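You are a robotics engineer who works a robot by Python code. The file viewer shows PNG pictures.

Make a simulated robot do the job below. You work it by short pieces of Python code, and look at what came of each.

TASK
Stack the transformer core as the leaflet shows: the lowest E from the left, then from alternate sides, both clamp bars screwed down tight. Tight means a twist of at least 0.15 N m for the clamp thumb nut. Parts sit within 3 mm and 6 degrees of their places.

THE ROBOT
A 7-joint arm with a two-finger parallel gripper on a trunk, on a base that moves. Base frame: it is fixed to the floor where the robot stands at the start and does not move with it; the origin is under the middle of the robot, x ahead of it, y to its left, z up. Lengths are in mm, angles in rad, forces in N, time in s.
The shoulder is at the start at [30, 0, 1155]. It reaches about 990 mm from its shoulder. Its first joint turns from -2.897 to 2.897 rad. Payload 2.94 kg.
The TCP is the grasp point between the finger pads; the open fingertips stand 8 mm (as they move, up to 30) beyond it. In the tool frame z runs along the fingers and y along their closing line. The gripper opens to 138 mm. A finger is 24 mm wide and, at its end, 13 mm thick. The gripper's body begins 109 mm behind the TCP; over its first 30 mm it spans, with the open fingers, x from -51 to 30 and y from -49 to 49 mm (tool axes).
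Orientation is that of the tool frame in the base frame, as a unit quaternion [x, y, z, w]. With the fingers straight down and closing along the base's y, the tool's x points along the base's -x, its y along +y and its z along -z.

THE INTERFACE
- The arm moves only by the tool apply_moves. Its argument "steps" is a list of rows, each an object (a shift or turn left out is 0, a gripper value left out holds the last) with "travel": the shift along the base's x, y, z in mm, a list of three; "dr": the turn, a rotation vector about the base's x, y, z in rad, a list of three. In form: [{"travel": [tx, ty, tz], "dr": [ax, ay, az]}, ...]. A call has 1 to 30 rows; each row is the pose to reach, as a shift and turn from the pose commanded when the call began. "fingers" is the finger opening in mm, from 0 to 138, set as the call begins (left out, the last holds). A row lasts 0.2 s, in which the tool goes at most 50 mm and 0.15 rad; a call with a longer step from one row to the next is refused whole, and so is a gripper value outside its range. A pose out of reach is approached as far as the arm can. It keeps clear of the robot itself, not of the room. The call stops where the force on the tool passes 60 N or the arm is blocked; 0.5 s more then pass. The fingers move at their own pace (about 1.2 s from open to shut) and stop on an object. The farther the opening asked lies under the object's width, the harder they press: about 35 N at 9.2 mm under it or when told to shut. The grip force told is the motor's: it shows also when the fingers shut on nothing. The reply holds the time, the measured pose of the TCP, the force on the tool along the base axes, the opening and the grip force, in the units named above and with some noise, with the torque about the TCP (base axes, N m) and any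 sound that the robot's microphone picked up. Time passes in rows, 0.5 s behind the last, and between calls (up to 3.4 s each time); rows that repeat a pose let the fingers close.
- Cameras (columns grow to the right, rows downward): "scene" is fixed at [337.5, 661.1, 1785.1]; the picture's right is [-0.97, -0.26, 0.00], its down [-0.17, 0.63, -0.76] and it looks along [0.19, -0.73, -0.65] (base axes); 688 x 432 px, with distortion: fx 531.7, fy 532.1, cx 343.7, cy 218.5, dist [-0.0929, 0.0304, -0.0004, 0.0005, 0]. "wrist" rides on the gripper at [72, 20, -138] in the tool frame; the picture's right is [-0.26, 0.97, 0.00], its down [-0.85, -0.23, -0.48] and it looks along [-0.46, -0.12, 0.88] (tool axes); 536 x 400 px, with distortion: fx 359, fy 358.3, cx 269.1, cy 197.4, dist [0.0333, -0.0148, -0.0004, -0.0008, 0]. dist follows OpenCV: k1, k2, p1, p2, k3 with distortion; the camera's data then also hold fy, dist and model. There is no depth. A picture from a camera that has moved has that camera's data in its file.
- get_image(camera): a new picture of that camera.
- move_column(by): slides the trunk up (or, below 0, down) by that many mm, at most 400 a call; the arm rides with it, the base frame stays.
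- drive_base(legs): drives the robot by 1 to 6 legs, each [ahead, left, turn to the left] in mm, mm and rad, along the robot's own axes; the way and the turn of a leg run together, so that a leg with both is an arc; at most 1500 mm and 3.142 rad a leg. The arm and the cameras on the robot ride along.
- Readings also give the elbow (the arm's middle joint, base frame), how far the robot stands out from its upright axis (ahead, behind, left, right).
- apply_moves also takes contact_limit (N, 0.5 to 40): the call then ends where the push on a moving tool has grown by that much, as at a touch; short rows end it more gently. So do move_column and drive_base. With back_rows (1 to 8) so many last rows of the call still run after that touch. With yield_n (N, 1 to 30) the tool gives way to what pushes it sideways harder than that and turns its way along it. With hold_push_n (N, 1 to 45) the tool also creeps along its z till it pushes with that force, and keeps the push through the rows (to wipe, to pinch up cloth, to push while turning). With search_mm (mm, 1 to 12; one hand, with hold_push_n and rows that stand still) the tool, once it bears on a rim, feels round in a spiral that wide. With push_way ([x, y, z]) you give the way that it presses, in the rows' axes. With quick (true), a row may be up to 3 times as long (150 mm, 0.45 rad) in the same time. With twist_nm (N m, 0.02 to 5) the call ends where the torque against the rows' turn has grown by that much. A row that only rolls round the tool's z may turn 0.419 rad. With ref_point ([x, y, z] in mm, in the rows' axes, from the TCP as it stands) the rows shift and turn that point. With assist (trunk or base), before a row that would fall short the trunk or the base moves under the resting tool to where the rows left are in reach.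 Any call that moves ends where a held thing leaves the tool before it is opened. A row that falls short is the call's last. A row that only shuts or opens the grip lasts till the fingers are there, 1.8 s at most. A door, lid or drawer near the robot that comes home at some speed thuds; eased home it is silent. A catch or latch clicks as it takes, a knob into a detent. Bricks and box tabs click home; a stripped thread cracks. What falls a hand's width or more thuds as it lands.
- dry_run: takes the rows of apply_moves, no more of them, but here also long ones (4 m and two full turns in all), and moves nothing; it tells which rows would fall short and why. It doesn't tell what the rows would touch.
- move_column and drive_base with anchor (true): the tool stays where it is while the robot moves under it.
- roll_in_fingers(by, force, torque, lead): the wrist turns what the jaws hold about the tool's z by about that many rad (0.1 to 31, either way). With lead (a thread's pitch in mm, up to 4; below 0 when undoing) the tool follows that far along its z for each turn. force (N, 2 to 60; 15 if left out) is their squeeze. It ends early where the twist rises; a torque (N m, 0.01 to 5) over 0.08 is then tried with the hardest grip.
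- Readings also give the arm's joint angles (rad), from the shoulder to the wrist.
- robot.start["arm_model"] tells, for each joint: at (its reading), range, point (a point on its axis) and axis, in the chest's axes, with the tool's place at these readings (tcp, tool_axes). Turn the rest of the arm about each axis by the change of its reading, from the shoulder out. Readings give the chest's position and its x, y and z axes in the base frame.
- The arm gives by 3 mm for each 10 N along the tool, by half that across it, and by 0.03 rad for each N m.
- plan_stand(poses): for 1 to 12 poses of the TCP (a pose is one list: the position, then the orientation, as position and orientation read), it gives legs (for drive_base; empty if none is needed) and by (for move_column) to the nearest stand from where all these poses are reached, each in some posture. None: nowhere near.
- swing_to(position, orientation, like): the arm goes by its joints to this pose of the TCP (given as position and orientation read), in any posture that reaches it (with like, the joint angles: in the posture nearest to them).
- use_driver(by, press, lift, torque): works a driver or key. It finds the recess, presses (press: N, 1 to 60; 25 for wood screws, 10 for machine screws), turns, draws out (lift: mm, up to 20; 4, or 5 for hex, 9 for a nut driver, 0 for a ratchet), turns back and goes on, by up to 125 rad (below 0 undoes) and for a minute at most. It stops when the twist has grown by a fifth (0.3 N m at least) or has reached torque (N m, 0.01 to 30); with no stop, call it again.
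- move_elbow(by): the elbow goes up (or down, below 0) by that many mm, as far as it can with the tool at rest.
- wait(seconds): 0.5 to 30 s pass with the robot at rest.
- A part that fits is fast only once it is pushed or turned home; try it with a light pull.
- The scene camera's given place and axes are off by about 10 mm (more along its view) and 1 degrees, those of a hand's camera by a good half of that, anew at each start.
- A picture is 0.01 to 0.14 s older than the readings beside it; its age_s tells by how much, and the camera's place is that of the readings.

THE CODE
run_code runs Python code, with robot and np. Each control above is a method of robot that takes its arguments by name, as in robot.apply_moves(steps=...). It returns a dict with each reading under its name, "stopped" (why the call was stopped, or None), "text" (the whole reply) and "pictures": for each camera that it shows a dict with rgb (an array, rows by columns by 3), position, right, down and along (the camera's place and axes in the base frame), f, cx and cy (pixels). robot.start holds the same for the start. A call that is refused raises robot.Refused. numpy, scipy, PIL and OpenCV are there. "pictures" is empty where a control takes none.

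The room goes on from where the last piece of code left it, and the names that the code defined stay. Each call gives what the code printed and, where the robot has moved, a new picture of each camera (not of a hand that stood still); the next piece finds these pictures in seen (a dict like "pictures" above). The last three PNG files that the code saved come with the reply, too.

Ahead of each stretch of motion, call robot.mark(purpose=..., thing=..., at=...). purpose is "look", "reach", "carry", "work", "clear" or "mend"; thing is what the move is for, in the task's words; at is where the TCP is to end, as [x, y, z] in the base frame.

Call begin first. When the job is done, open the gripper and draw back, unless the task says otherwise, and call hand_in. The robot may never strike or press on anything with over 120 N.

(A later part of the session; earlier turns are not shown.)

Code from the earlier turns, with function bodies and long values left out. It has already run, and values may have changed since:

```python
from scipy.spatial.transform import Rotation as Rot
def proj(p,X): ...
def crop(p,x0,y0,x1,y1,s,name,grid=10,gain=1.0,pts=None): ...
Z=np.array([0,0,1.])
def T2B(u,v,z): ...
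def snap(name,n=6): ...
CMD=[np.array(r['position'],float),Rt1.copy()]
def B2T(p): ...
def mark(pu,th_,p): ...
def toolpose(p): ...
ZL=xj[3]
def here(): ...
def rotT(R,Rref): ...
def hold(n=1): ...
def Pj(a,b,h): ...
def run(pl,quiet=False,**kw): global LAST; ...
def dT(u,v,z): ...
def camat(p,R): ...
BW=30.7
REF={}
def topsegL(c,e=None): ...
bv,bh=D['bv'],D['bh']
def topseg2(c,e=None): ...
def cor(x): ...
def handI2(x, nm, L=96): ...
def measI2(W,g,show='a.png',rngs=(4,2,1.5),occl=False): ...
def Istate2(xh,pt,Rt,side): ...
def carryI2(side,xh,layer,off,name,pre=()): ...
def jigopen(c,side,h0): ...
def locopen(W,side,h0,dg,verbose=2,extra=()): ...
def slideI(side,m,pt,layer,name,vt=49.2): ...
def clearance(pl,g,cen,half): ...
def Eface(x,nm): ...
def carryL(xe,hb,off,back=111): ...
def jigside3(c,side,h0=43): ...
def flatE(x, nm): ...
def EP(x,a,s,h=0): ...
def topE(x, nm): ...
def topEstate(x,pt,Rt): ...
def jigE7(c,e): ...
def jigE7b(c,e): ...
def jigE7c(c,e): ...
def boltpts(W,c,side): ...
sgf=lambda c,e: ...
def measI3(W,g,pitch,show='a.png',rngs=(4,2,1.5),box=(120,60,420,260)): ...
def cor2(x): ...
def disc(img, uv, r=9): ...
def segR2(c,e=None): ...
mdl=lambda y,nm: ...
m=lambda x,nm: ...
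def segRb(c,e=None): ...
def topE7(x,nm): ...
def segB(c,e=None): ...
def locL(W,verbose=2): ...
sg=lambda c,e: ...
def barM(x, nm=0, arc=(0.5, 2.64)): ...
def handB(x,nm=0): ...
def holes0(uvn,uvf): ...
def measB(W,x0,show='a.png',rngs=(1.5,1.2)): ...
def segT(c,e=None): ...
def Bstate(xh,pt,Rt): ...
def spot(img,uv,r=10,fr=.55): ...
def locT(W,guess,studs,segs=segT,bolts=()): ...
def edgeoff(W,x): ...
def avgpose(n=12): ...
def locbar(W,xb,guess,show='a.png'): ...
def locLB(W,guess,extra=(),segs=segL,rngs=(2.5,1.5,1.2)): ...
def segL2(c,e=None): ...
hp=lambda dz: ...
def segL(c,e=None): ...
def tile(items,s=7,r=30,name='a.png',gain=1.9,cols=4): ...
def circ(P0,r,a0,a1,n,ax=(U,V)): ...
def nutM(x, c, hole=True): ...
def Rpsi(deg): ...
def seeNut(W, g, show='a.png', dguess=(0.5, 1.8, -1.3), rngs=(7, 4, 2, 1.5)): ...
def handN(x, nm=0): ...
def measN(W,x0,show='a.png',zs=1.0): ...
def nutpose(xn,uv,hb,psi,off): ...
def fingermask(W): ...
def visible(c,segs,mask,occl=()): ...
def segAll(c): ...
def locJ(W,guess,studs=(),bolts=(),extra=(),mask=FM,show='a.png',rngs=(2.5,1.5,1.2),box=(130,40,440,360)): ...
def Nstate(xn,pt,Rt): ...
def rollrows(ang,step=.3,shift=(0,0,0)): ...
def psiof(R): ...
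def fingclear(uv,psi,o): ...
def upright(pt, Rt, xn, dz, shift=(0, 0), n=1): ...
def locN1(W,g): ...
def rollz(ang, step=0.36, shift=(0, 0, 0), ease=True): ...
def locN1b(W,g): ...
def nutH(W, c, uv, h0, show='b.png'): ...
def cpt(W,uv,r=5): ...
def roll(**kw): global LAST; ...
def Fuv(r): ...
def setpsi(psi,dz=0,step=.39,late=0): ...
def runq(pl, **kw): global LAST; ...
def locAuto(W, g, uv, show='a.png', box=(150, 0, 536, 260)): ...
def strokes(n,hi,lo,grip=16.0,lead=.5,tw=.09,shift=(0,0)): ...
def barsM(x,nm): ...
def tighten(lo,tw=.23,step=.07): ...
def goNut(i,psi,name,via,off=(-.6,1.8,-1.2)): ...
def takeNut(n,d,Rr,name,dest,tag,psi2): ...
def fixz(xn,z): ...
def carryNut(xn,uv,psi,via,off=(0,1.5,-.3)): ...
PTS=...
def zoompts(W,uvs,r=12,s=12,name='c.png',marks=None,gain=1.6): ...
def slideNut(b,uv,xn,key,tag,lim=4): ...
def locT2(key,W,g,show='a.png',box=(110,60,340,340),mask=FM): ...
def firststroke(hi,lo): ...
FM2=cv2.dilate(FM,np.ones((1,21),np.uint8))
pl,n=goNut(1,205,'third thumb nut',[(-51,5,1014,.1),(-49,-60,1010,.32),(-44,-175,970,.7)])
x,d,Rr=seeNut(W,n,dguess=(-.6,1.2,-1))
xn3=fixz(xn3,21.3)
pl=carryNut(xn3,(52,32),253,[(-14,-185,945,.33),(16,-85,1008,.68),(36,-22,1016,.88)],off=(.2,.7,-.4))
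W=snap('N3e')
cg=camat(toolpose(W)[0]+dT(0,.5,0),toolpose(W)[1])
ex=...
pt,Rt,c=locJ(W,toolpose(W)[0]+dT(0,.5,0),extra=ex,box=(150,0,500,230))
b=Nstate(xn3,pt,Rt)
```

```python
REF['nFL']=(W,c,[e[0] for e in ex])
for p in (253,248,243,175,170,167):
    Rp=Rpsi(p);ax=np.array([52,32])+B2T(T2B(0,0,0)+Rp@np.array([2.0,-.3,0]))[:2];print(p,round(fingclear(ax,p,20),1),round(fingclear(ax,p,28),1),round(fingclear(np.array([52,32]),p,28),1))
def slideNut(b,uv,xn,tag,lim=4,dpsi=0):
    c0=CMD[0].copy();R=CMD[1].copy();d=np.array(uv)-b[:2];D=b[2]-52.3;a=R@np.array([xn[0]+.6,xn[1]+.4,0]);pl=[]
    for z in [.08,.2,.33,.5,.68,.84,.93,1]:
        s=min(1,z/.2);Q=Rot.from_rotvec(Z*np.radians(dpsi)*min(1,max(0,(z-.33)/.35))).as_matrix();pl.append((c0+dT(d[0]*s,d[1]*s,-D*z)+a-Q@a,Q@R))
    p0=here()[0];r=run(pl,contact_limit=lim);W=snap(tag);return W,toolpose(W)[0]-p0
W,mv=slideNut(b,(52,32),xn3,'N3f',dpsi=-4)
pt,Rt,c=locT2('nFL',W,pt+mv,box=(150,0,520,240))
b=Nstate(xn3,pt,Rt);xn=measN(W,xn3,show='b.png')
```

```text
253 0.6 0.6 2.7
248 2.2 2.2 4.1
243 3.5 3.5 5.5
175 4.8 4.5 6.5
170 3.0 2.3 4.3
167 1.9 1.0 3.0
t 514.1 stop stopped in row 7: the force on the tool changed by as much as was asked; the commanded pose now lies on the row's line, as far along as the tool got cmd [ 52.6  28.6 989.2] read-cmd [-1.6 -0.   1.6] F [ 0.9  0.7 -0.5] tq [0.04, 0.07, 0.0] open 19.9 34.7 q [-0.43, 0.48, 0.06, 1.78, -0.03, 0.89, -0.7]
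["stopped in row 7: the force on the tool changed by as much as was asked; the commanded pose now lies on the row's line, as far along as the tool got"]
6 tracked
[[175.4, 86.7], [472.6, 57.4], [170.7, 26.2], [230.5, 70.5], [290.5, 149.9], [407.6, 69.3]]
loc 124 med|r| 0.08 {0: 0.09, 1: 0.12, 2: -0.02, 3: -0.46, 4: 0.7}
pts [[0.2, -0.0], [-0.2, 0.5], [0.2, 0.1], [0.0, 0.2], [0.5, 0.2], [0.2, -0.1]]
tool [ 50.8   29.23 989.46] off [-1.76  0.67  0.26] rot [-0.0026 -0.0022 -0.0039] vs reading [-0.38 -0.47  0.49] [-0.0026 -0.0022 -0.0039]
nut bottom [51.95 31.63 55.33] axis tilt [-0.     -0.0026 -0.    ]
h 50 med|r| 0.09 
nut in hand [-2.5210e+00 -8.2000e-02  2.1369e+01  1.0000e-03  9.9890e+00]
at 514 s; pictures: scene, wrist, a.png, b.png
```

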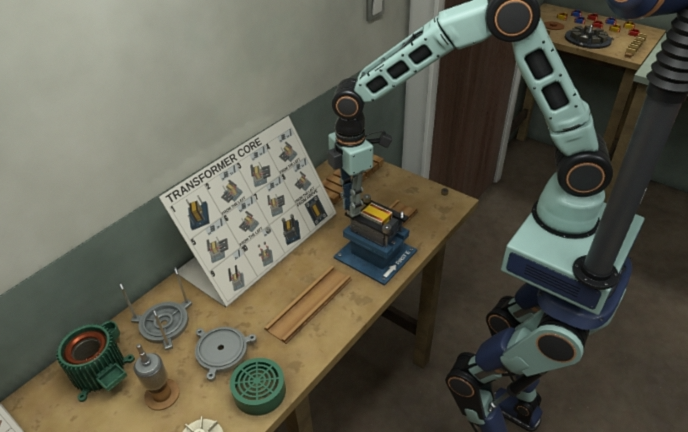

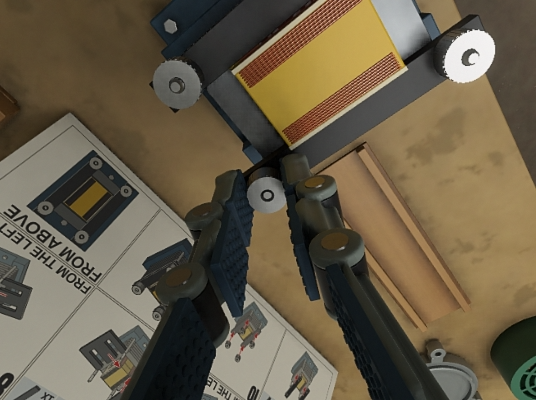

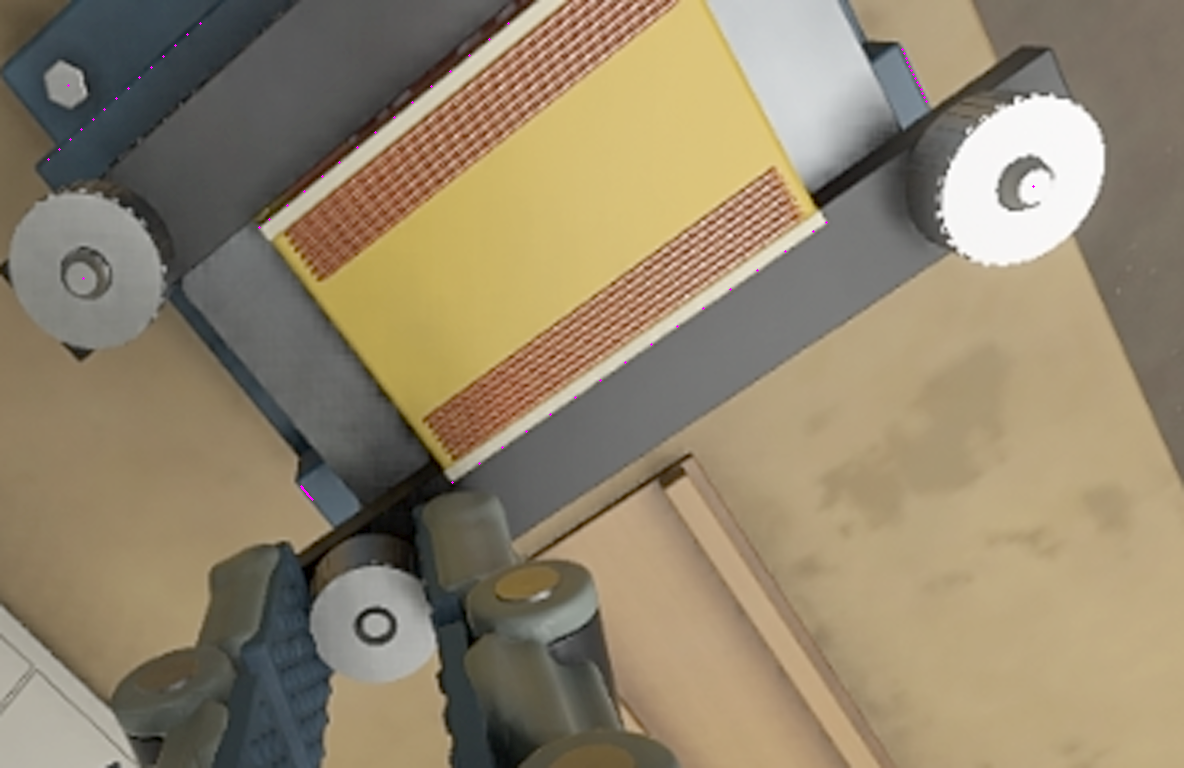

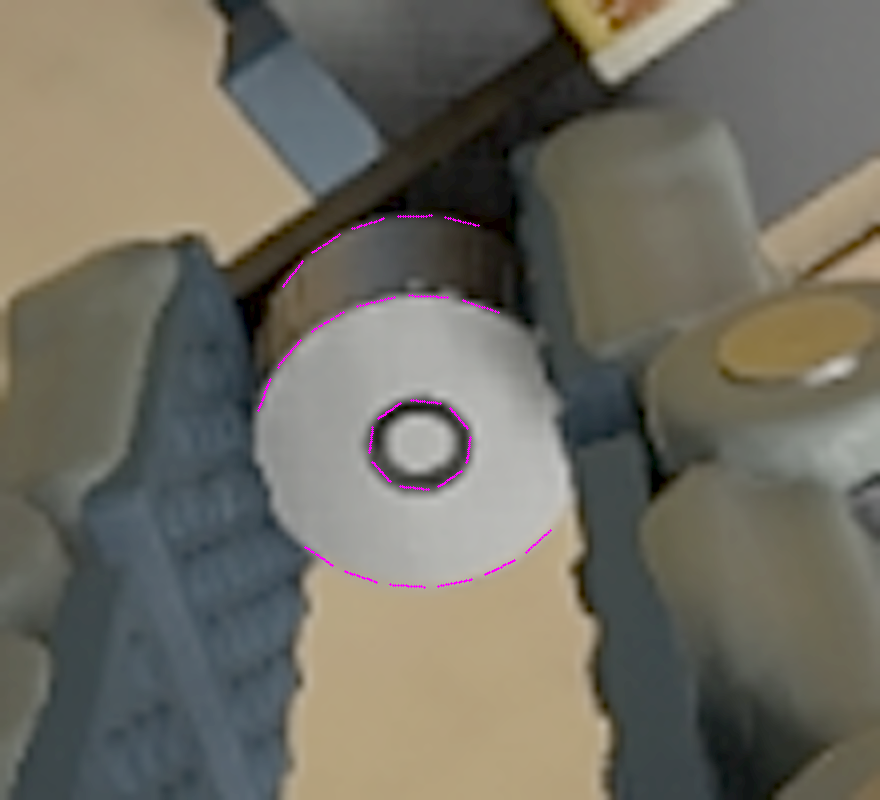

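```python
def firststroke(hi,lo,xn):
    a=np.array([xn[0]+.6,xn[1]+.4,0]);C=CMD[0]+CMD[1]@a
    pl=[(p+CMD[1]@a-R@a,R) for p,R in setpsi(lo,dz=-.8,step=.3)]
    r=runq(pl,twist_nm=.12);print('first',Fuv(r).round(1),r['torque'],r['stopped'])
    if r['stopped']: return r
    sh=CMD[1]@a;pl=setpsi(hi,dz=.3);pl=[(p+sh*min(1,(i+1)/2),R) for i,(p,R) in enumerate(pl)]
    return runq(hold(2)+pl,fingers=27)
print(psiof(CMD[1]),rotT(CMD[1],Rpsi(psiof(CMD[1]))))
mark('work','third thumb nut, screwed down',Pj(52,32,84))
try:
    r=firststroke(252,172,xn3)
except robot.Refused as e:
    print('refused',e);r={'stopped':'refused'}
if not r['stopped']: r,tot=strokes(4,252,168,lead=.9)
W=snap('N3g')
pt,Rt,c=locT2('nFL',W,toolpose(W)[0]+dT(0,-.3,0),mask=FM2,box=(150,0,520,240))
x=nutH(W,c,np.array([52,32]),65);print('tips h',B2T(pt)[2]-ZL-31.4,'stud in tool',(Rt.T@(Pj(52,32,60)-pt)).round(2),rotT(Rt,Rpsi(psiof(Rt))))
```

```text
248.9800729178922 [ 0.0026 -0.0004  0.    ]
first [-2.8 -0.3 -0.6] [0.05, 0.11, -0.01] None
0 t 519.3 F [-0.4 -0.4 -1.2] tq [0.01, -0.01, 0.0] open 18.7 7.8 psi 168 z 988.8  
1 t 522.7 F [ 1.4 -2.9  0.5] tq [-0.02, -0.02, 0.02] open 18.9 7.6 psi 168 z 988.2  
2 t 526.2 F [0.1 0.  0. ] tq [-0.01, 0.01, 0.01] open 19.1 9.3 psi 168 z 989.2  
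3 t 529.5 F [ 0.8 -0.6  0. ] tq [0.0, -0.02, 0.01] open 19.8 11.7 psi 168 z 988.4  
6 tracked
[[179.9, 79.0], [481.1, 63.5], [174.0, 18.2], [236.8, 65.5], [293.5, 148.9], [415.5, 72.3]]
loc 121 med|r| 0.08 {0: 0.08, 1: 0.24, 2: -0.01, 3: -0.38, 4: 0.72}
pts [[0.3, 0.0], [-0.1, 0.4], [0.3, 0.2], [-0.0, 0.0], [0.5, 0.2], [0.1, 0.1]]
tool [ 52.14  30.34 987.84] off [-0.97 -0.03 -0.02] rot [-0.0004 -0.0051 -0.012 ] vs reading [-0.2  -0.17 -0.24] [-0.0022 -0.0028 -0.0109]
n 36 med|r| 0.09 
nut top [52.13 31.89 65.24]
tips h 55.51418016084481 stud in tool [-1.42  0.78 26.92] [ 0.0022 -0.0054 -0.    ]
at 531 s; pictures: scene, wrist, a.png, b.png
```

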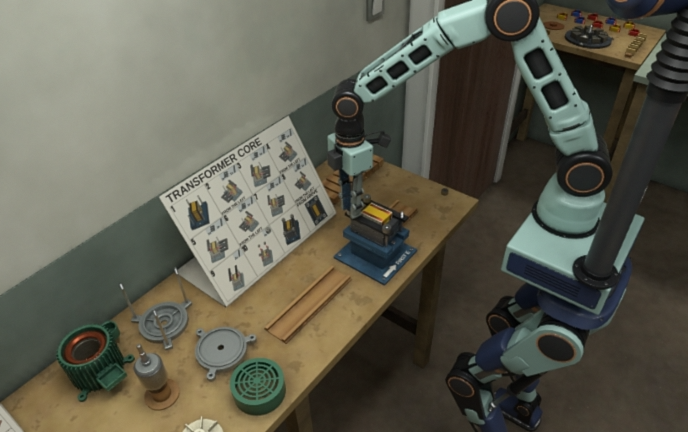

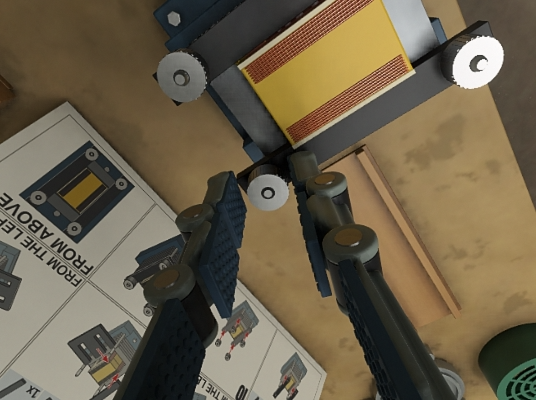

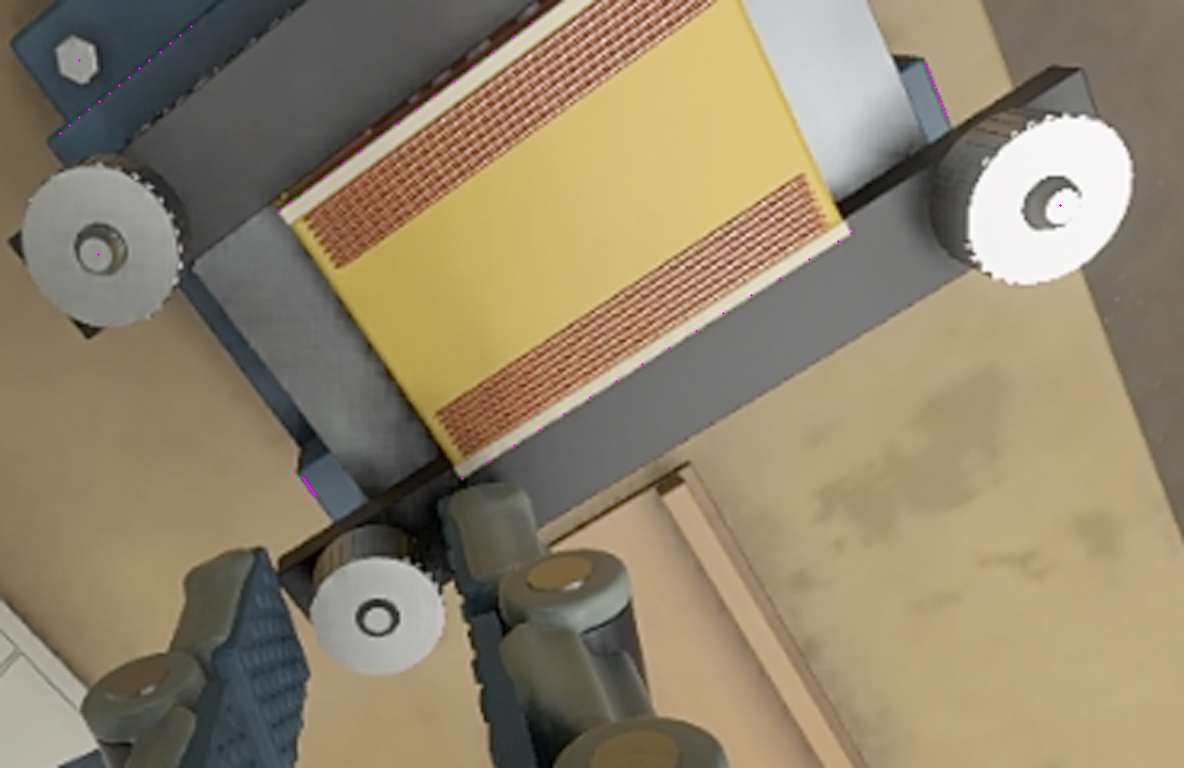

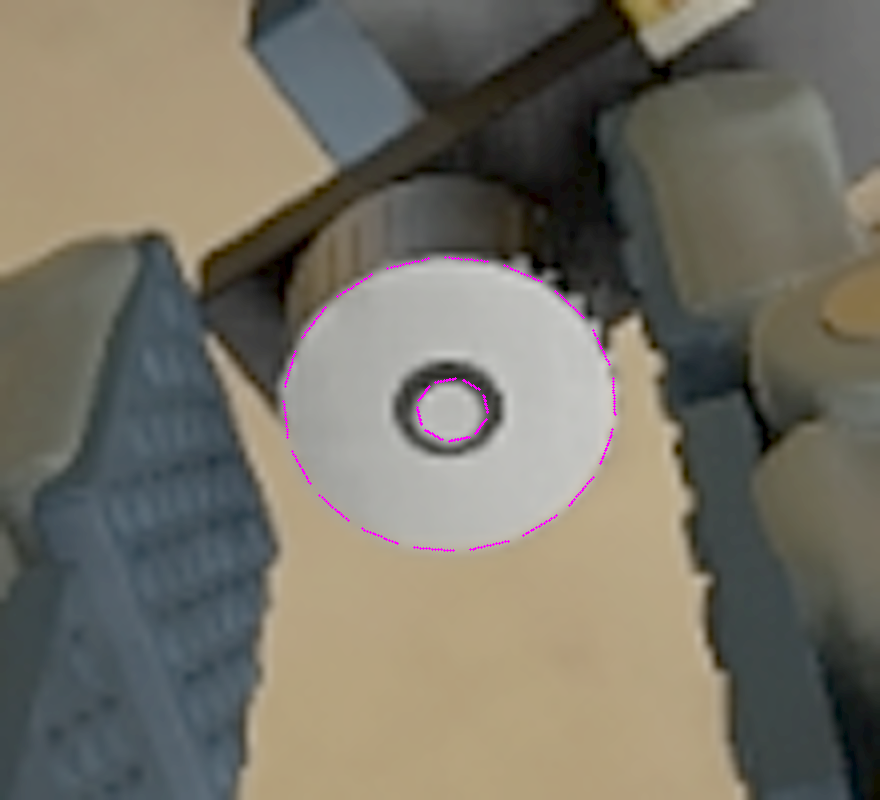

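```python
r,tot=strokes(13,252,168,lead=.9,shift=(-.3,.5));print(tot+413)
W=snap('N3h')
crop(W,200,130,340,260,7,'a.png',gain=1.6)
```

```text
0 t 532.8 F [-0.1 -1.2  0.6] tq [0.01, 0.01, 0.03] open 20.1 11.7 psi 168 z 987.8  
1 t 536.3 F [-0.6 -1.3 -0.2] tq [-0.03, 0.05, 0.03] open 20.2 13.1 psi 168 z 988.3  
2 t 539.6 F [ 0.7 -2.   0. ] tq [0.0, -0.01, -0.01] open 19.1 8.0 psi 168 z 988.2  
3 t 542.9 F [ 0.6 -0.9 -0.3] tq [-0.01, 0.02, 0.02] open 18.6 6.8 psi 168 z 988.3  
4 t 546.3 F [ 0.6  0.6 -0.1] tq [-0.02, -0.05, 0.04] open 18.8 6.9 psi 168 z 987.8  
5 t 549.6 F [-0.1 -0.2  0.8] tq [0.0, 0.03, 0.02] open 18.8 7.9 psi 168 z 988.7  
6 t 553.0 F [-0.3 -0.2  0.6] tq [-0.01, 0.01, 0.0] open 19.6 11.5 psi 168 z 988.6  
7 t 556.4 F [ 1.8 -0.9 -0.9] tq [-0.08, -0.03, 0.02] open 20.0 11.4 psi 168 z 986.4  
8 t 559.8 F [-0.2 -0.4  0.1] tq [-0.01, 0.05, 0.03] open 20.1 13.4 psi 168 z 986.5  
9 t 563.2 F [ 1.  -0.9  0.7] tq [-0.03, -0.02, 0.0] open 20.1 13.1 psi 168 z 986.5  
10 t 566.8 F [ 0.7 -2.4  0.8] tq [-0.05, -0.03, 0.02] open 18.8 7.2 psi 168 z 987.1  
11 t 570.8 F [-0.6 -0.2 -0.1] tq [0.02, -0.01, -0.02] open 19.5 9.2 psi 172 z 986.2 stopped in row 5: the torque grew by the amount asked; the commanded pose is now the measured one 
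1417.2333297360822
at 571 s; pictures: scene, wrist, a.png
```

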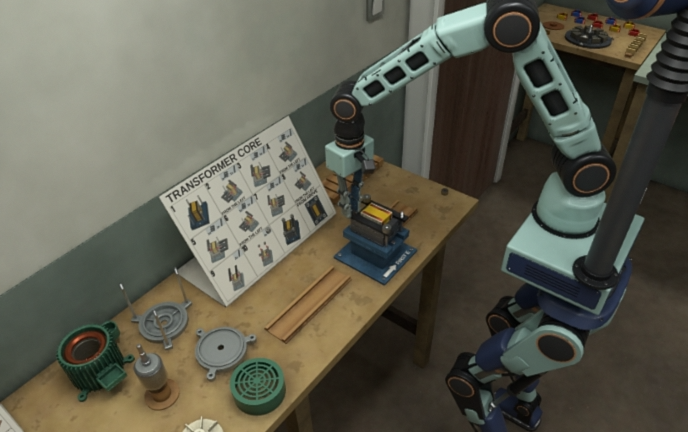

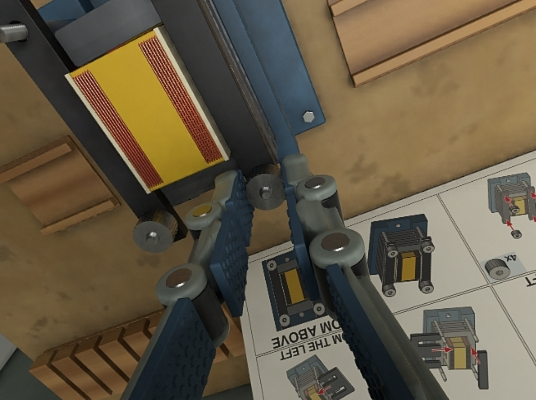

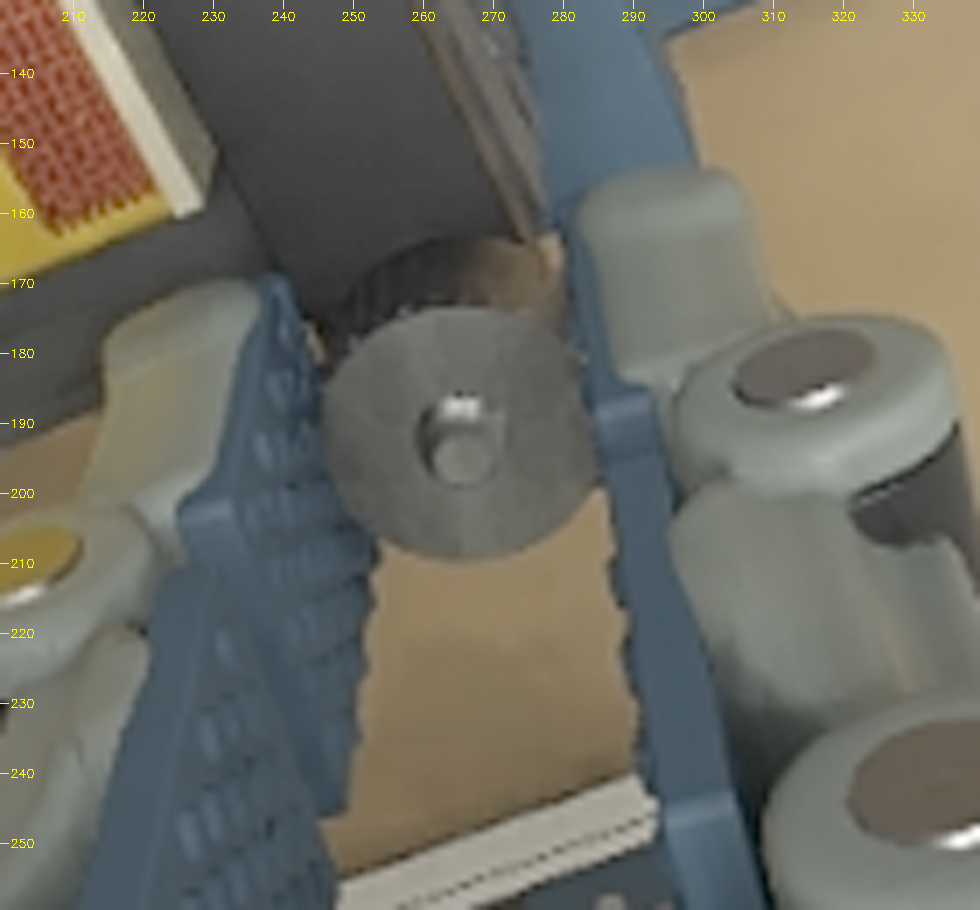

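```python
r=runq(hold(1)+setpsi(245),fingers=27)
W=snap('N3i')
pt,Rt,c=locT2('nFL',W,toolpose(W)[0]+dT(0,-.3,0),mask=FM2,box=(150,0,520,240))
x=nutH(W,c,np.array([52,32]),62.3);print('tips h',B2T(pt)[2]-ZL-31.4,'stud in tool',(Rt.T@(Pj(52,32,60)-pt)).round(2))
for uv in[(52,-32),(-52,32)]: nutH(W,c,np.array(uv),62.3,show=None)
if B2T(pt)[2]-ZL-31.4>51.3: r=tighten(173)
```

```text
6 tracked
[[162.4, 89.8], [470.5, 36.2], [163.5, 28.9], [217.5, 68.8], [286.0, 146.8], [402.5, 54.7]]
loc 113 med|r| 0.12 {0: 0.26, 1: 0.28, 2: 0.05, 3: 0.64}
pts [[0.2, 0.0], [-0.0, 0.9], [0.1, 0.4], [0.5, 0.6], [0.8, 0.3], [0.1, -0.4]]
tool [ 51.3   31.71 985.31] off [-1.56  0.98 -0.25] rot [-0.0019 -0.0106 -0.0045] vs reading [-0.69 -1.24 -0.22] [-0.0039 -0.0038 -0.0028]
n 36 med|r| 0.08 
nut top [52.04 31.95 62.62]
tips h 52.97766284994734 stud in tool [-0.43 -0.27 24.38]
n 36 med|r| 0.09 
nut top [ 51.98 -32.07  62.79]
n 39 med|r| 0.19 
nut top [-51.99  31.91  63.04]
clock: 577.7
position: [606.6, -280.1, 985.9]
orientation: [-0.013, 1.0, 0.0, 0.003]
wrist_force: [-0.2, 0.0, 0.1]
torque: [-0.04, 0.07, -0.15]
opening: 18.4
gripper_force: 34.3
joint angles: [-0.524, 0.483, -0.058, 1.78, 0.033, 0.873, 0.038]
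elbow: [312.1, -300.1, 1454.1]
joints allow a turn about the tool's z of: [3.84, -3.84]
trunk travel left (down, up): [-372.0, 82.0]
robot x, y, heading: [87.8, -310.4, -0.385]
stands out: [518.0, 283.0, 283.0, 283.0]
chest position: [90.5, -313.4, 1151.5]
chest axes: [[0.9262, -0.377, 0.0], [0.377, 0.9262, 0.0], [0.0, 0.0, 1.0]]
stopped in row 13: the torque grew by the amount asked; the commanded pose is now the measured one
turned 40.8 psi 204.2
at 578 s; pictures: scene, wrist, a.png, b.png
```

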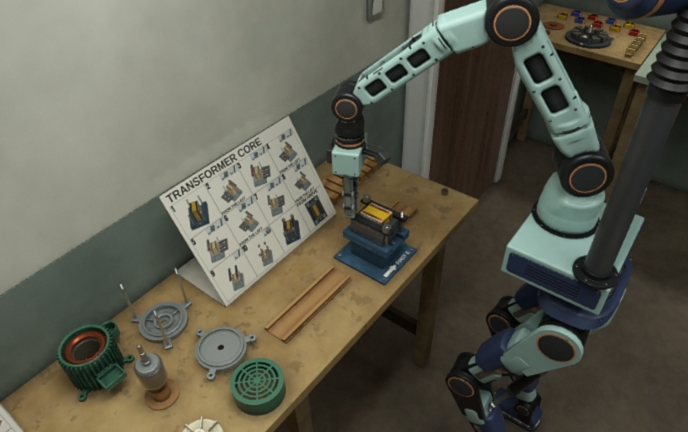

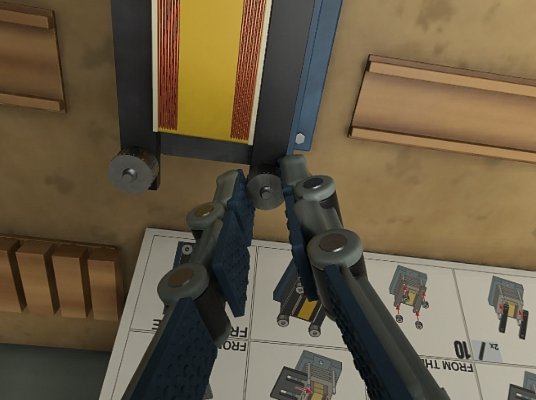

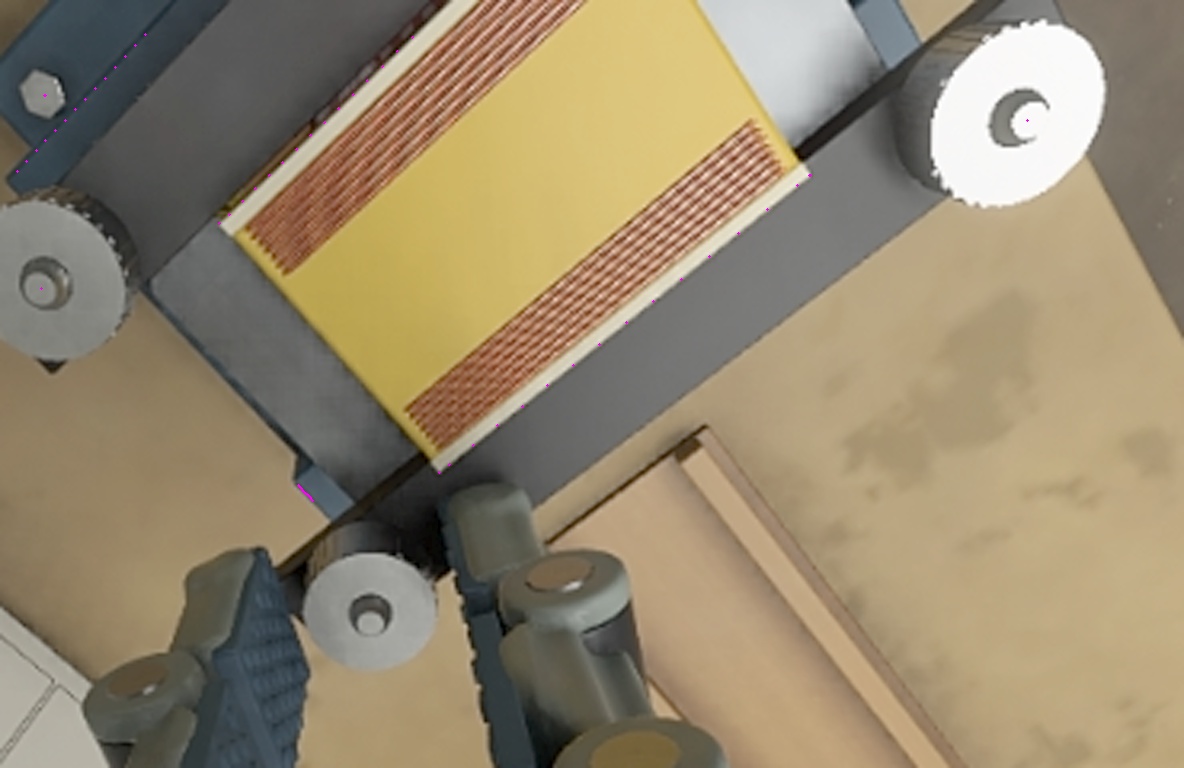

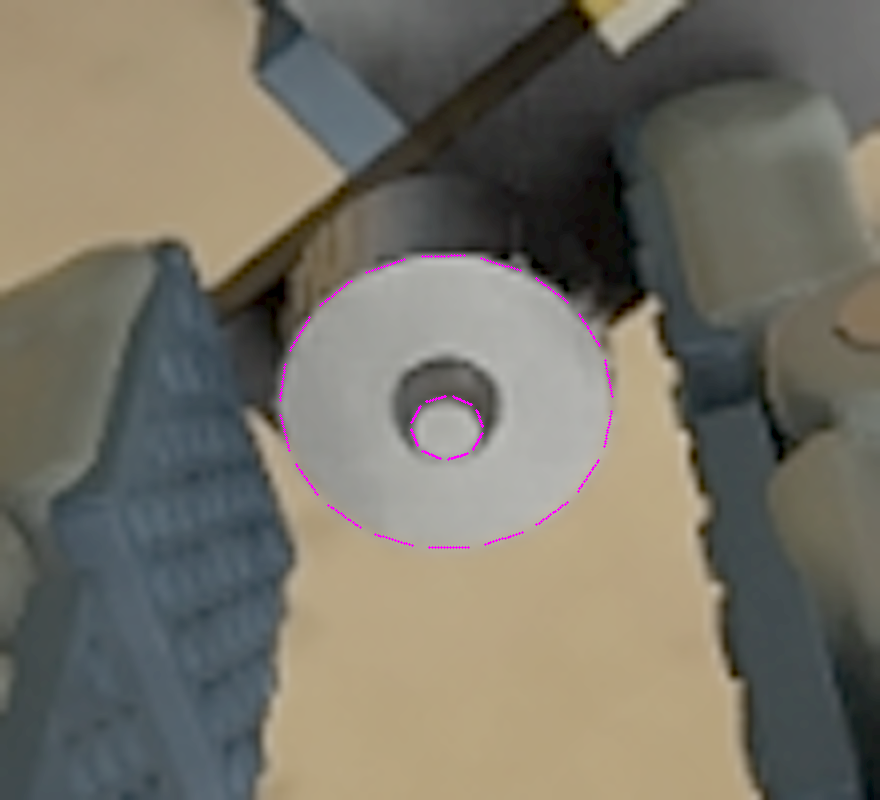

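```python
def nudge(deg):
    pl=setpsi(psiof(CMD[1])-deg,step=.05);r=runq(pl+[pl[-1]],fingers=5)
    print('t',r['clock'],'psi',round(psiof(Rot.from_quat(r['orientation']).as_matrix()),1),'tq',r['torque'],'F',Fuv(r).round(1),r['opening'],r['gripper_force'],r['stopped']);return r
r=nudge(6)
print(r['text'])
g=robot.get_image(camera='wrist');print({k:v for k,v in g.items() if k not in('pictures',)})
```

```text
t 578.7 psi 198.9 tq [0.02, 0.01, 0.27] F [0.  0.2 0. ] 18.9 34.1 None
clock: 578.7
position: [606.7, -280.1, 985.9]
orientation: [0.033, 0.999, -0.002, 0.003]
wrist_force: [0.1, 0.2, 0.0]
torque: [0.02, 0.01, 0.27]
opening: 18.9
gripper_force: 34.1
joint angles: [-0.539, 0.483, -0.077, 1.78, 0.044, 0.873, 0.122]
elbow: [314.6, -300.5, 1453.2]
joints allow a turn about the tool's z of: [3.665, -4.014]
trunk travel left (down, up): [-372.0, 82.0]
robot x, y, heading: [87.8, -310.4, -0.385]
stands out: [518.0, 283.0, 283.0, 283.0]
chest position: [90.5, -313.5, 1151.5]
chest axes: [[0.9262, -0.377, 0.0], [0.377, 0.9262, 0.0], [0.0, -0.0001, 1.0]]
{'stopped': None, 'text': 'taken', 'taken': ''}
at 579 s; pictures: scene, wrist
```

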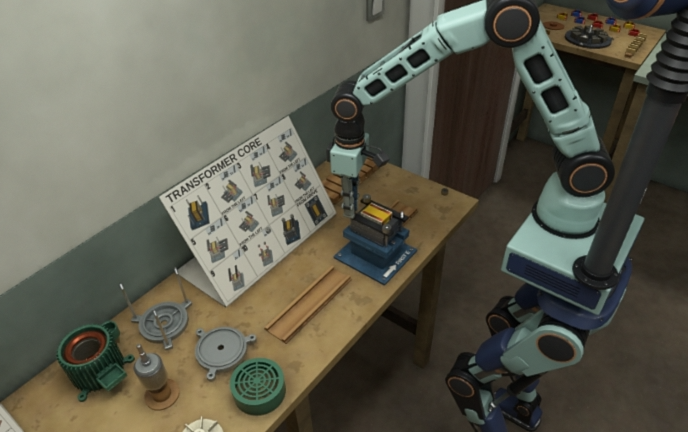

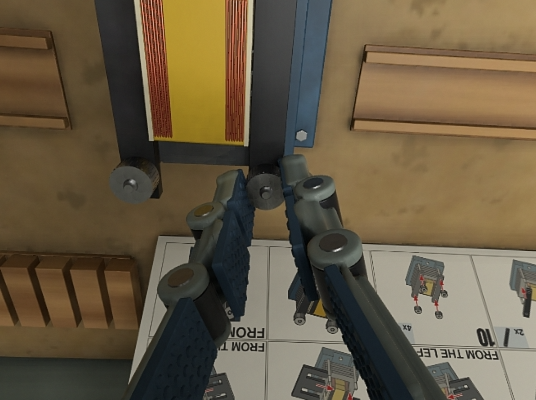

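```python
pl,n=goNut(2,218,'fourth thumb nut',[(47,8,1014,.08),(33,-65,1011,.3),(6,-205,968,.7)])
pl=hold(1)+pl
mark('reach','fourth thumb nut',T2B(n[0],n[1],849))
r=run(pl,fingers=36)
W=snap('N4a')
x,d,Rr=seeNut(W,n,dguess=(-.3,.8,-1))
```

```text
[[53.0, 31.0, 986.0, 198.0], [53.0, 31.0, 991.0, 198.0], [53.0, 31.0, 1006.0, 198.0], [49.0, 16.0, 1013.0, 199.0], [43.0, -13.0, 1014.0, 201.0], [37.0, -46.0, 1012.0, 203.0], [30.0, -78.0, 1010.0, 205.0], [24.0, -110.0, 1003.0, 207.0], [18.0, -141.0, 993.0, 208.0], [12.0, -172.0, 982.0, 210.0], [6.0, -203.0, 969.0, 212.0], [1.0, -234.0, 956.0, 213.0], [-5.0, -268.0, 941.0, 215.0], [-10.0, -299.0, 923.0, 216.0], [-14.0, -319.0, 902.0, 218.0], [-15.0, -326.0, 882.0, 218.0], [-15.0, -327.0, 874.0, 218.0], [-16.0, -328.0, 869.0, 218.0]]
t 583.4 stop None cmd [ -15.5 -327.9  869.2] read-cmd [0.  2.4 1. ] F [ 0.3  0.2 -0.4] tq [0.0, -0.02, -0.01] open 35.6 0.0 q [0.26, 0.53, -0.1, 2.18, 0.14, 0.43, -1.13]
n 66 med|r| 0.17 
nut [ -15.59 -326.7   828.69] tool [ -16.17 -325.91  868.45] delta [  0.59  -0.79 -39.76] rot [ 0.0055 -0.0026 -0.0008]
at 583 s; pictures: scene, wrist, a.png
```

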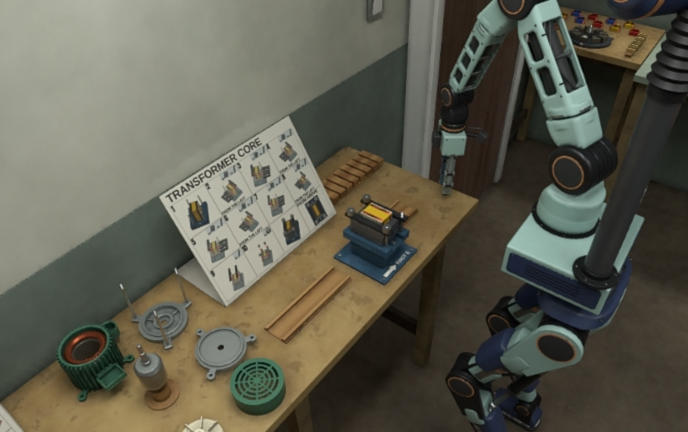

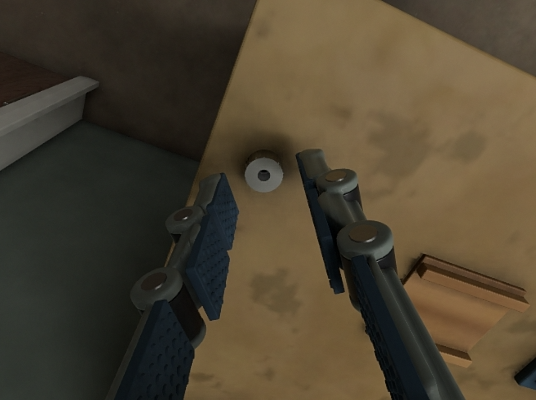

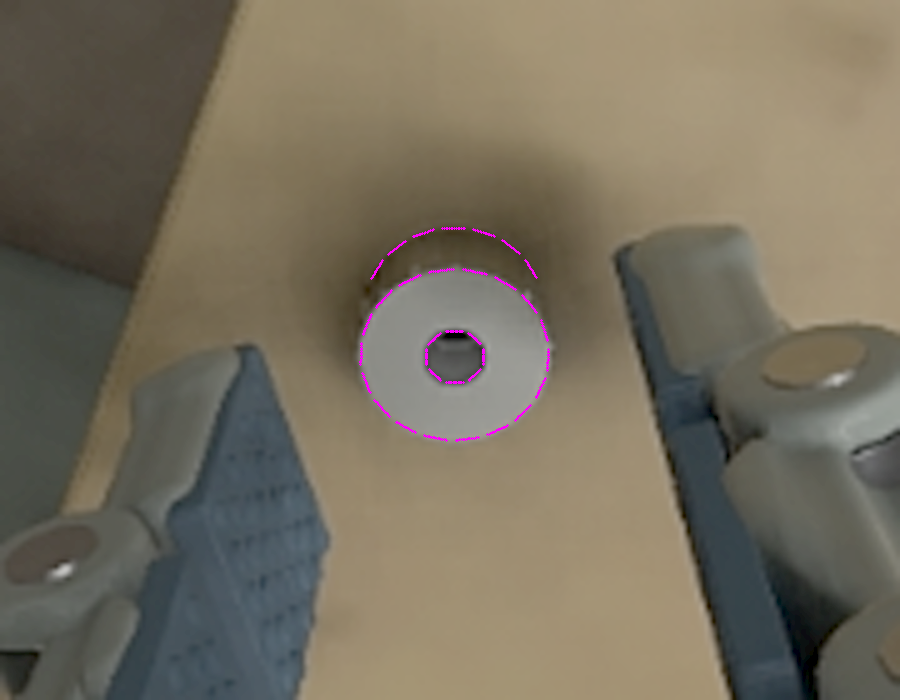

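```python
xn4=takeNut(n,d+np.array([0,.4,0]),Rr,'fourth thumb nut',(-52,-32),'N4',251)
```

```text
[ -0.19  -0.57 -18.36]
t 584.7 stop None cmd [ -15.7 -328.4  850.8] read-cmd [-0.6  0.1  0.2] F [0.2 0.4 0.8] tq [-0.02, -0.03, 0.02] open 35.6 0.0 q [0.28, 0.58, -0.09, 2.18, 0.14, 0.38, -1.14]
n 65 med|r| 0.16 
nut [ -16.   -325.42  828.67] tool [ -17.65 -326.05  849.85] delta [  1.65   0.63 -21.18] rot [ 0.0065 -0.0037 -0.0006]
in tool [-1.54 -0.58 21.19]
t 585.9 stop None cmd [ -15.7 -328.4  850.8] read-cmd [-0.6  0.2  0.1] F [ 0.3  0.6 -0.7] tq [0.0, 0.02, -0.02] open 19.6 34.7 q [0.28, 0.58, -0.09, 2.18, 0.14, 0.38, -1.14]
['mean force: [-0.27, -0.03, 0.0]']
h 50 med|r| 0.13 
nut in hand [-1.6750e+00 -2.9500e-01  2.1361e+01  5.0000e-03  9.9850e+00]
t 587.4 stop None cmd [ -14.7 -318.4  882.8] read-cmd [-2.  -0.4  0.4] F [-0.3 -0.2 -0.1] tq [0.0, 0.04, 0.0] open 19.6 34.7 q [0.25, 0.49, -0.09, 2.2, 0.1, 0.46, -1.13]
h 49 med|r| 0.1 
nut in hand [-1.8190e+00 -2.7000e-01  2.1567e+01  2.0000e-03  9.9870e+00]
at 587 s; pictures: scene, wrist, a.png
```

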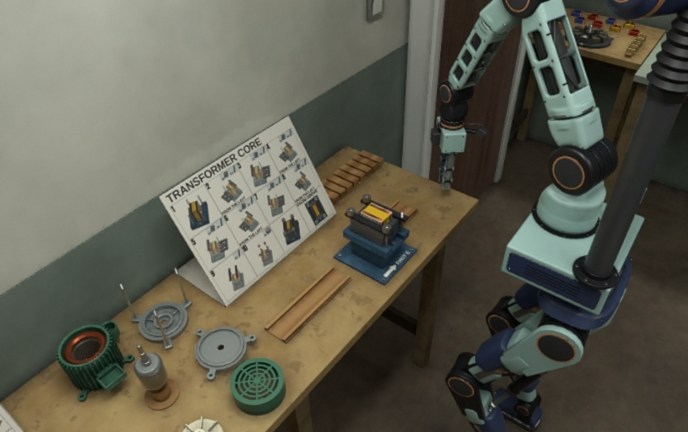

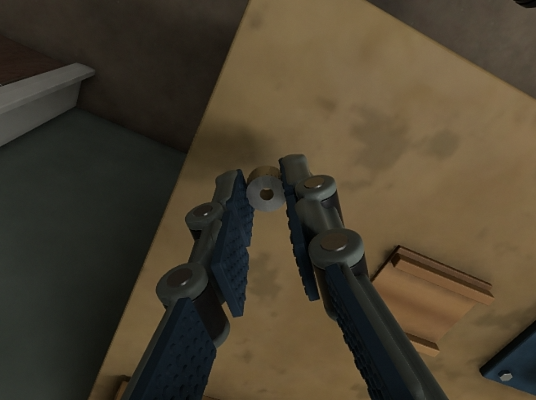

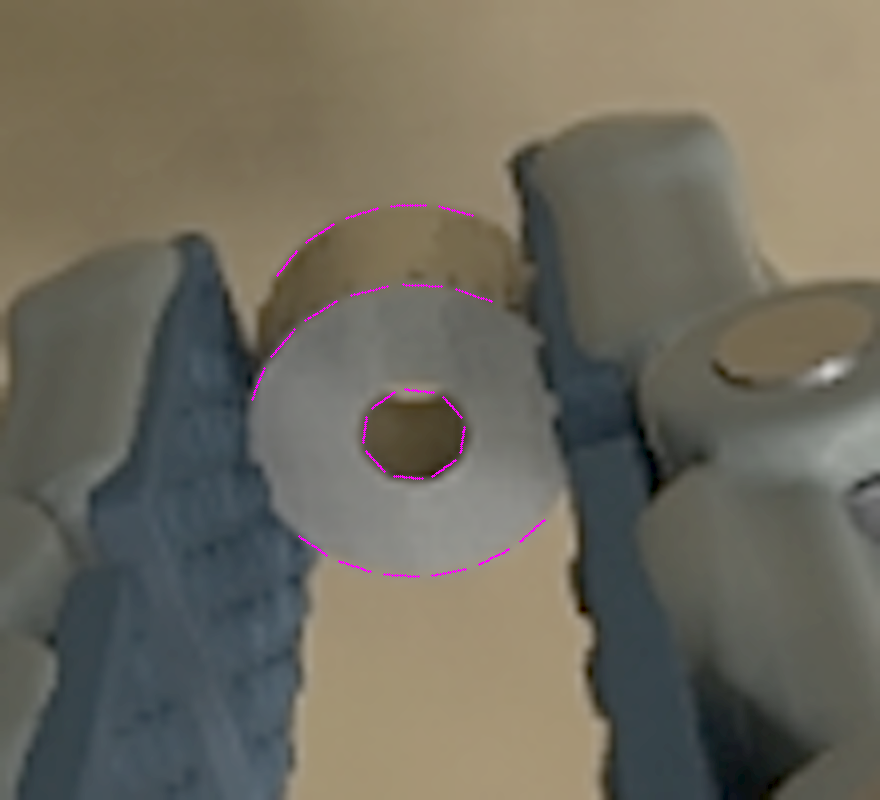

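```python
xn4=fixz(xn4,21.4)
pl=carryNut(xn4,(-52,-32),252,[(-26,-232,945,.35),(-41,-120,1003,.75)],off=(-.8,.4,-.4))
r=run(pl)
W=snap('N4e');xn=measN(W,xn4,show=None)
cg=camat(toolpose(W)[0]+dT(0,-.3,0),toolpose(W)[1])
crop(W,60,0,480,380,2.7,'b.png',gain=1.5,grid=20,pts=proj(cg,PTS))
```

```text
[[-16.0, -312.0, 888.0, 222.0], [-17.0, -299.0, 898.0, 224.0], [-19.0, -285.0, 909.0, 226.0], [-21.0, -271.0, 919.0, 227.0], [-23.0, -256.0, 929.0, 229.0], [-25.0, -242.0, 939.0, 231.0], [-27.0, -227.0, 948.0, 233.0], [-29.0, -212.0, 958.0, 234.0], [-31.0, -197.0, 967.0, 236.0], [-33.0, -181.0, 977.0, 238.0], [-35.0, -166.0, 985.0, 239.0], [-37.0, -150.0, 993.0, 241.0], [-39.0, -134.0, 999.0, 243.0], [-41.0, -117.0, 1004.0, 245.0], [-44.0, -100.0, 1007.0, 246.0], [-46.0, -83.0, 1010.0, 248.0], [-48.0, -65.0, 1013.0, 250.0], [-50.0, -48.0, 1014.0, 252.0], [-52.0, -34.0, 1010.0, 252.0], [-52.0, -34.0, 1005.0, 252.0]]
t 591.7 stop None cmd [ -52.   -34.  1004.6] read-cmd [-2.4 -0.9 -0.3] F [-0.2  0.1 -0.7] tq [0.02, 0.01, -0.01] open 19.6 34.7 q [-0.27, 0.18, 0.19, 2.19, -0.04, 0.78, -0.76]
h 49 med|r| 0.08 
nut in hand [-1.6000e+00 -2.1000e-01  2.1159e+01  5.0000e-03  1.0003e+01]
at 592 s; pictures: scene, wrist, b.png
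```

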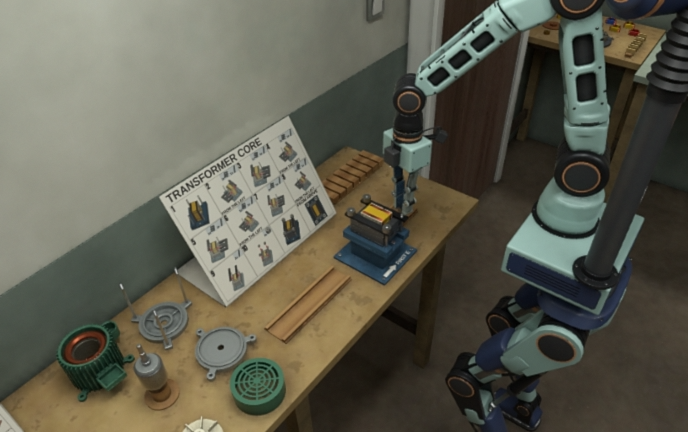

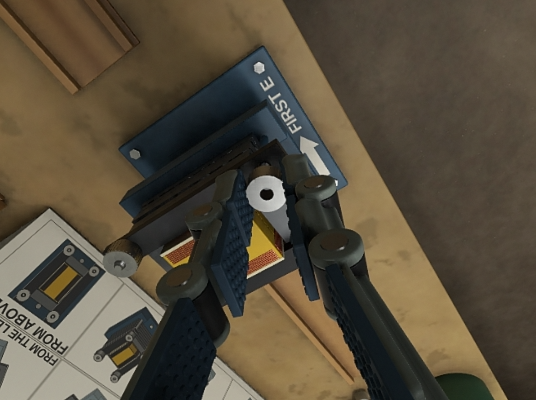

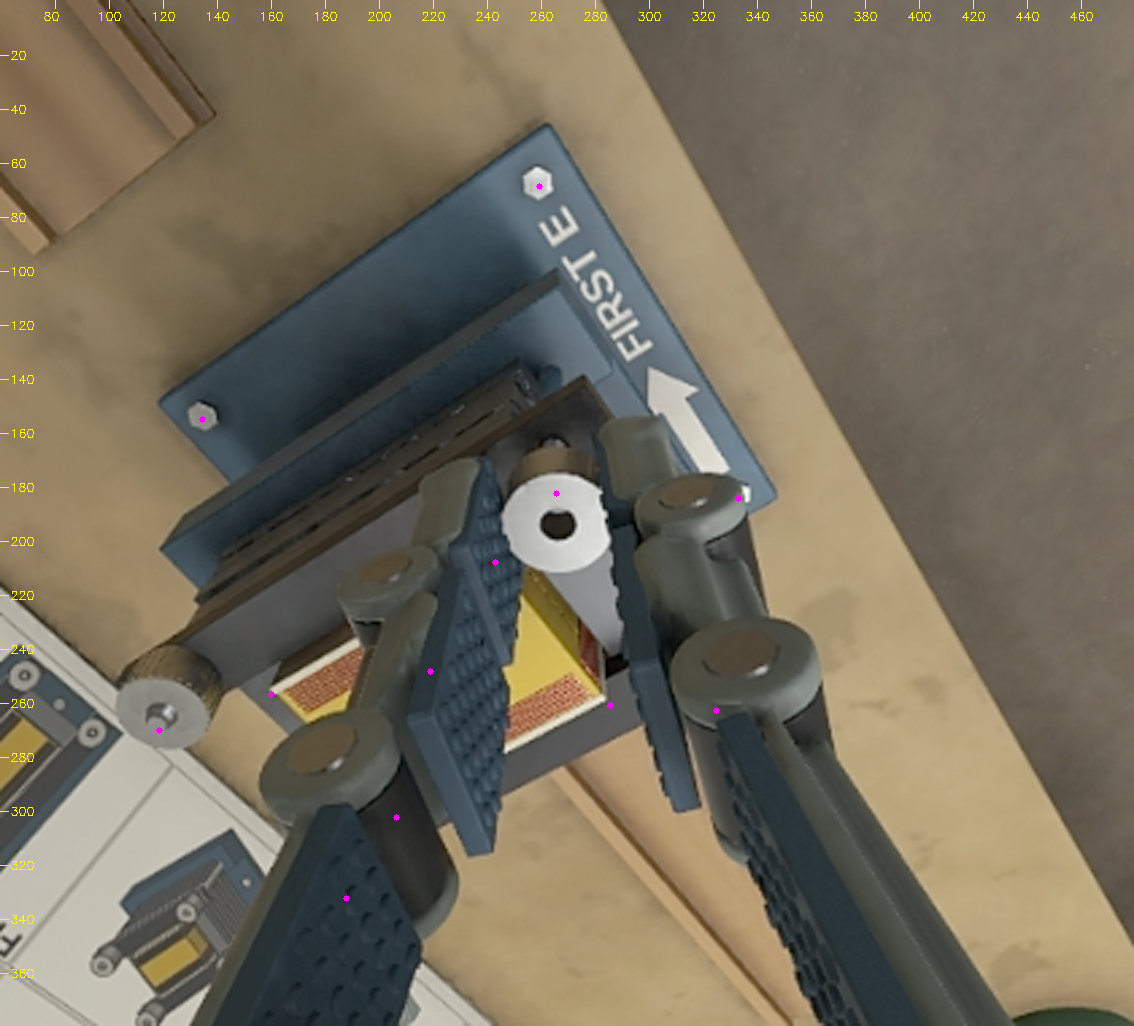

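```python
ex=[(Pj(52,-32,65.45),np.array([117.3,267.3])),(Pj(BW,-bv,bh),np.array([159.3,254.3])),(Pj(-BW,bv,bh),np.array([284.2,258.3])),(Pj(68,-63,-73.7),np.array([134.5,153.6])),(Pj(-68,-63,-73.7),np.array([258.7,67.3]))]
pt,Rt,c=locJ(W,toolpose(W)[0]+dT(0,-1,0),extra=ex,box=(90,40,380,310))
b=Nstate(xn4,pt,Rt)
zoompts(W,[e[1] for e in ex],marks=proj(c,[e[0] for e in ex]))
```

```text
[[117.3, 267.3], [159.3, 254.3], [284.2, 258.3], [134.5, 153.6], [258.7, 67.3]]
loc 96 med|r| 0.32 {0: -0.28, 1: -0.34, 2: -0.03, 3: 0.42}
pts [[0.1, -0.0], [-0.5, -0.2], [-0.0, 0.1], [-0.4, -0.2], [-0.1, -0.2]]
tool [ -53.73  -33.37 1003.84] off [-1.76  0.61 -0.74] rot [ 0.0068 -0.0003  0.0054] vs reading [-0.22  0.94  1.16] [-0.0014 -0.0012  0.001 ]
nut bottom [-52.96 -31.57  69.62] axis tilt [ 0.0068 -0.0003  0.    ]
at 592 s; pictures: a.png, c.png
```

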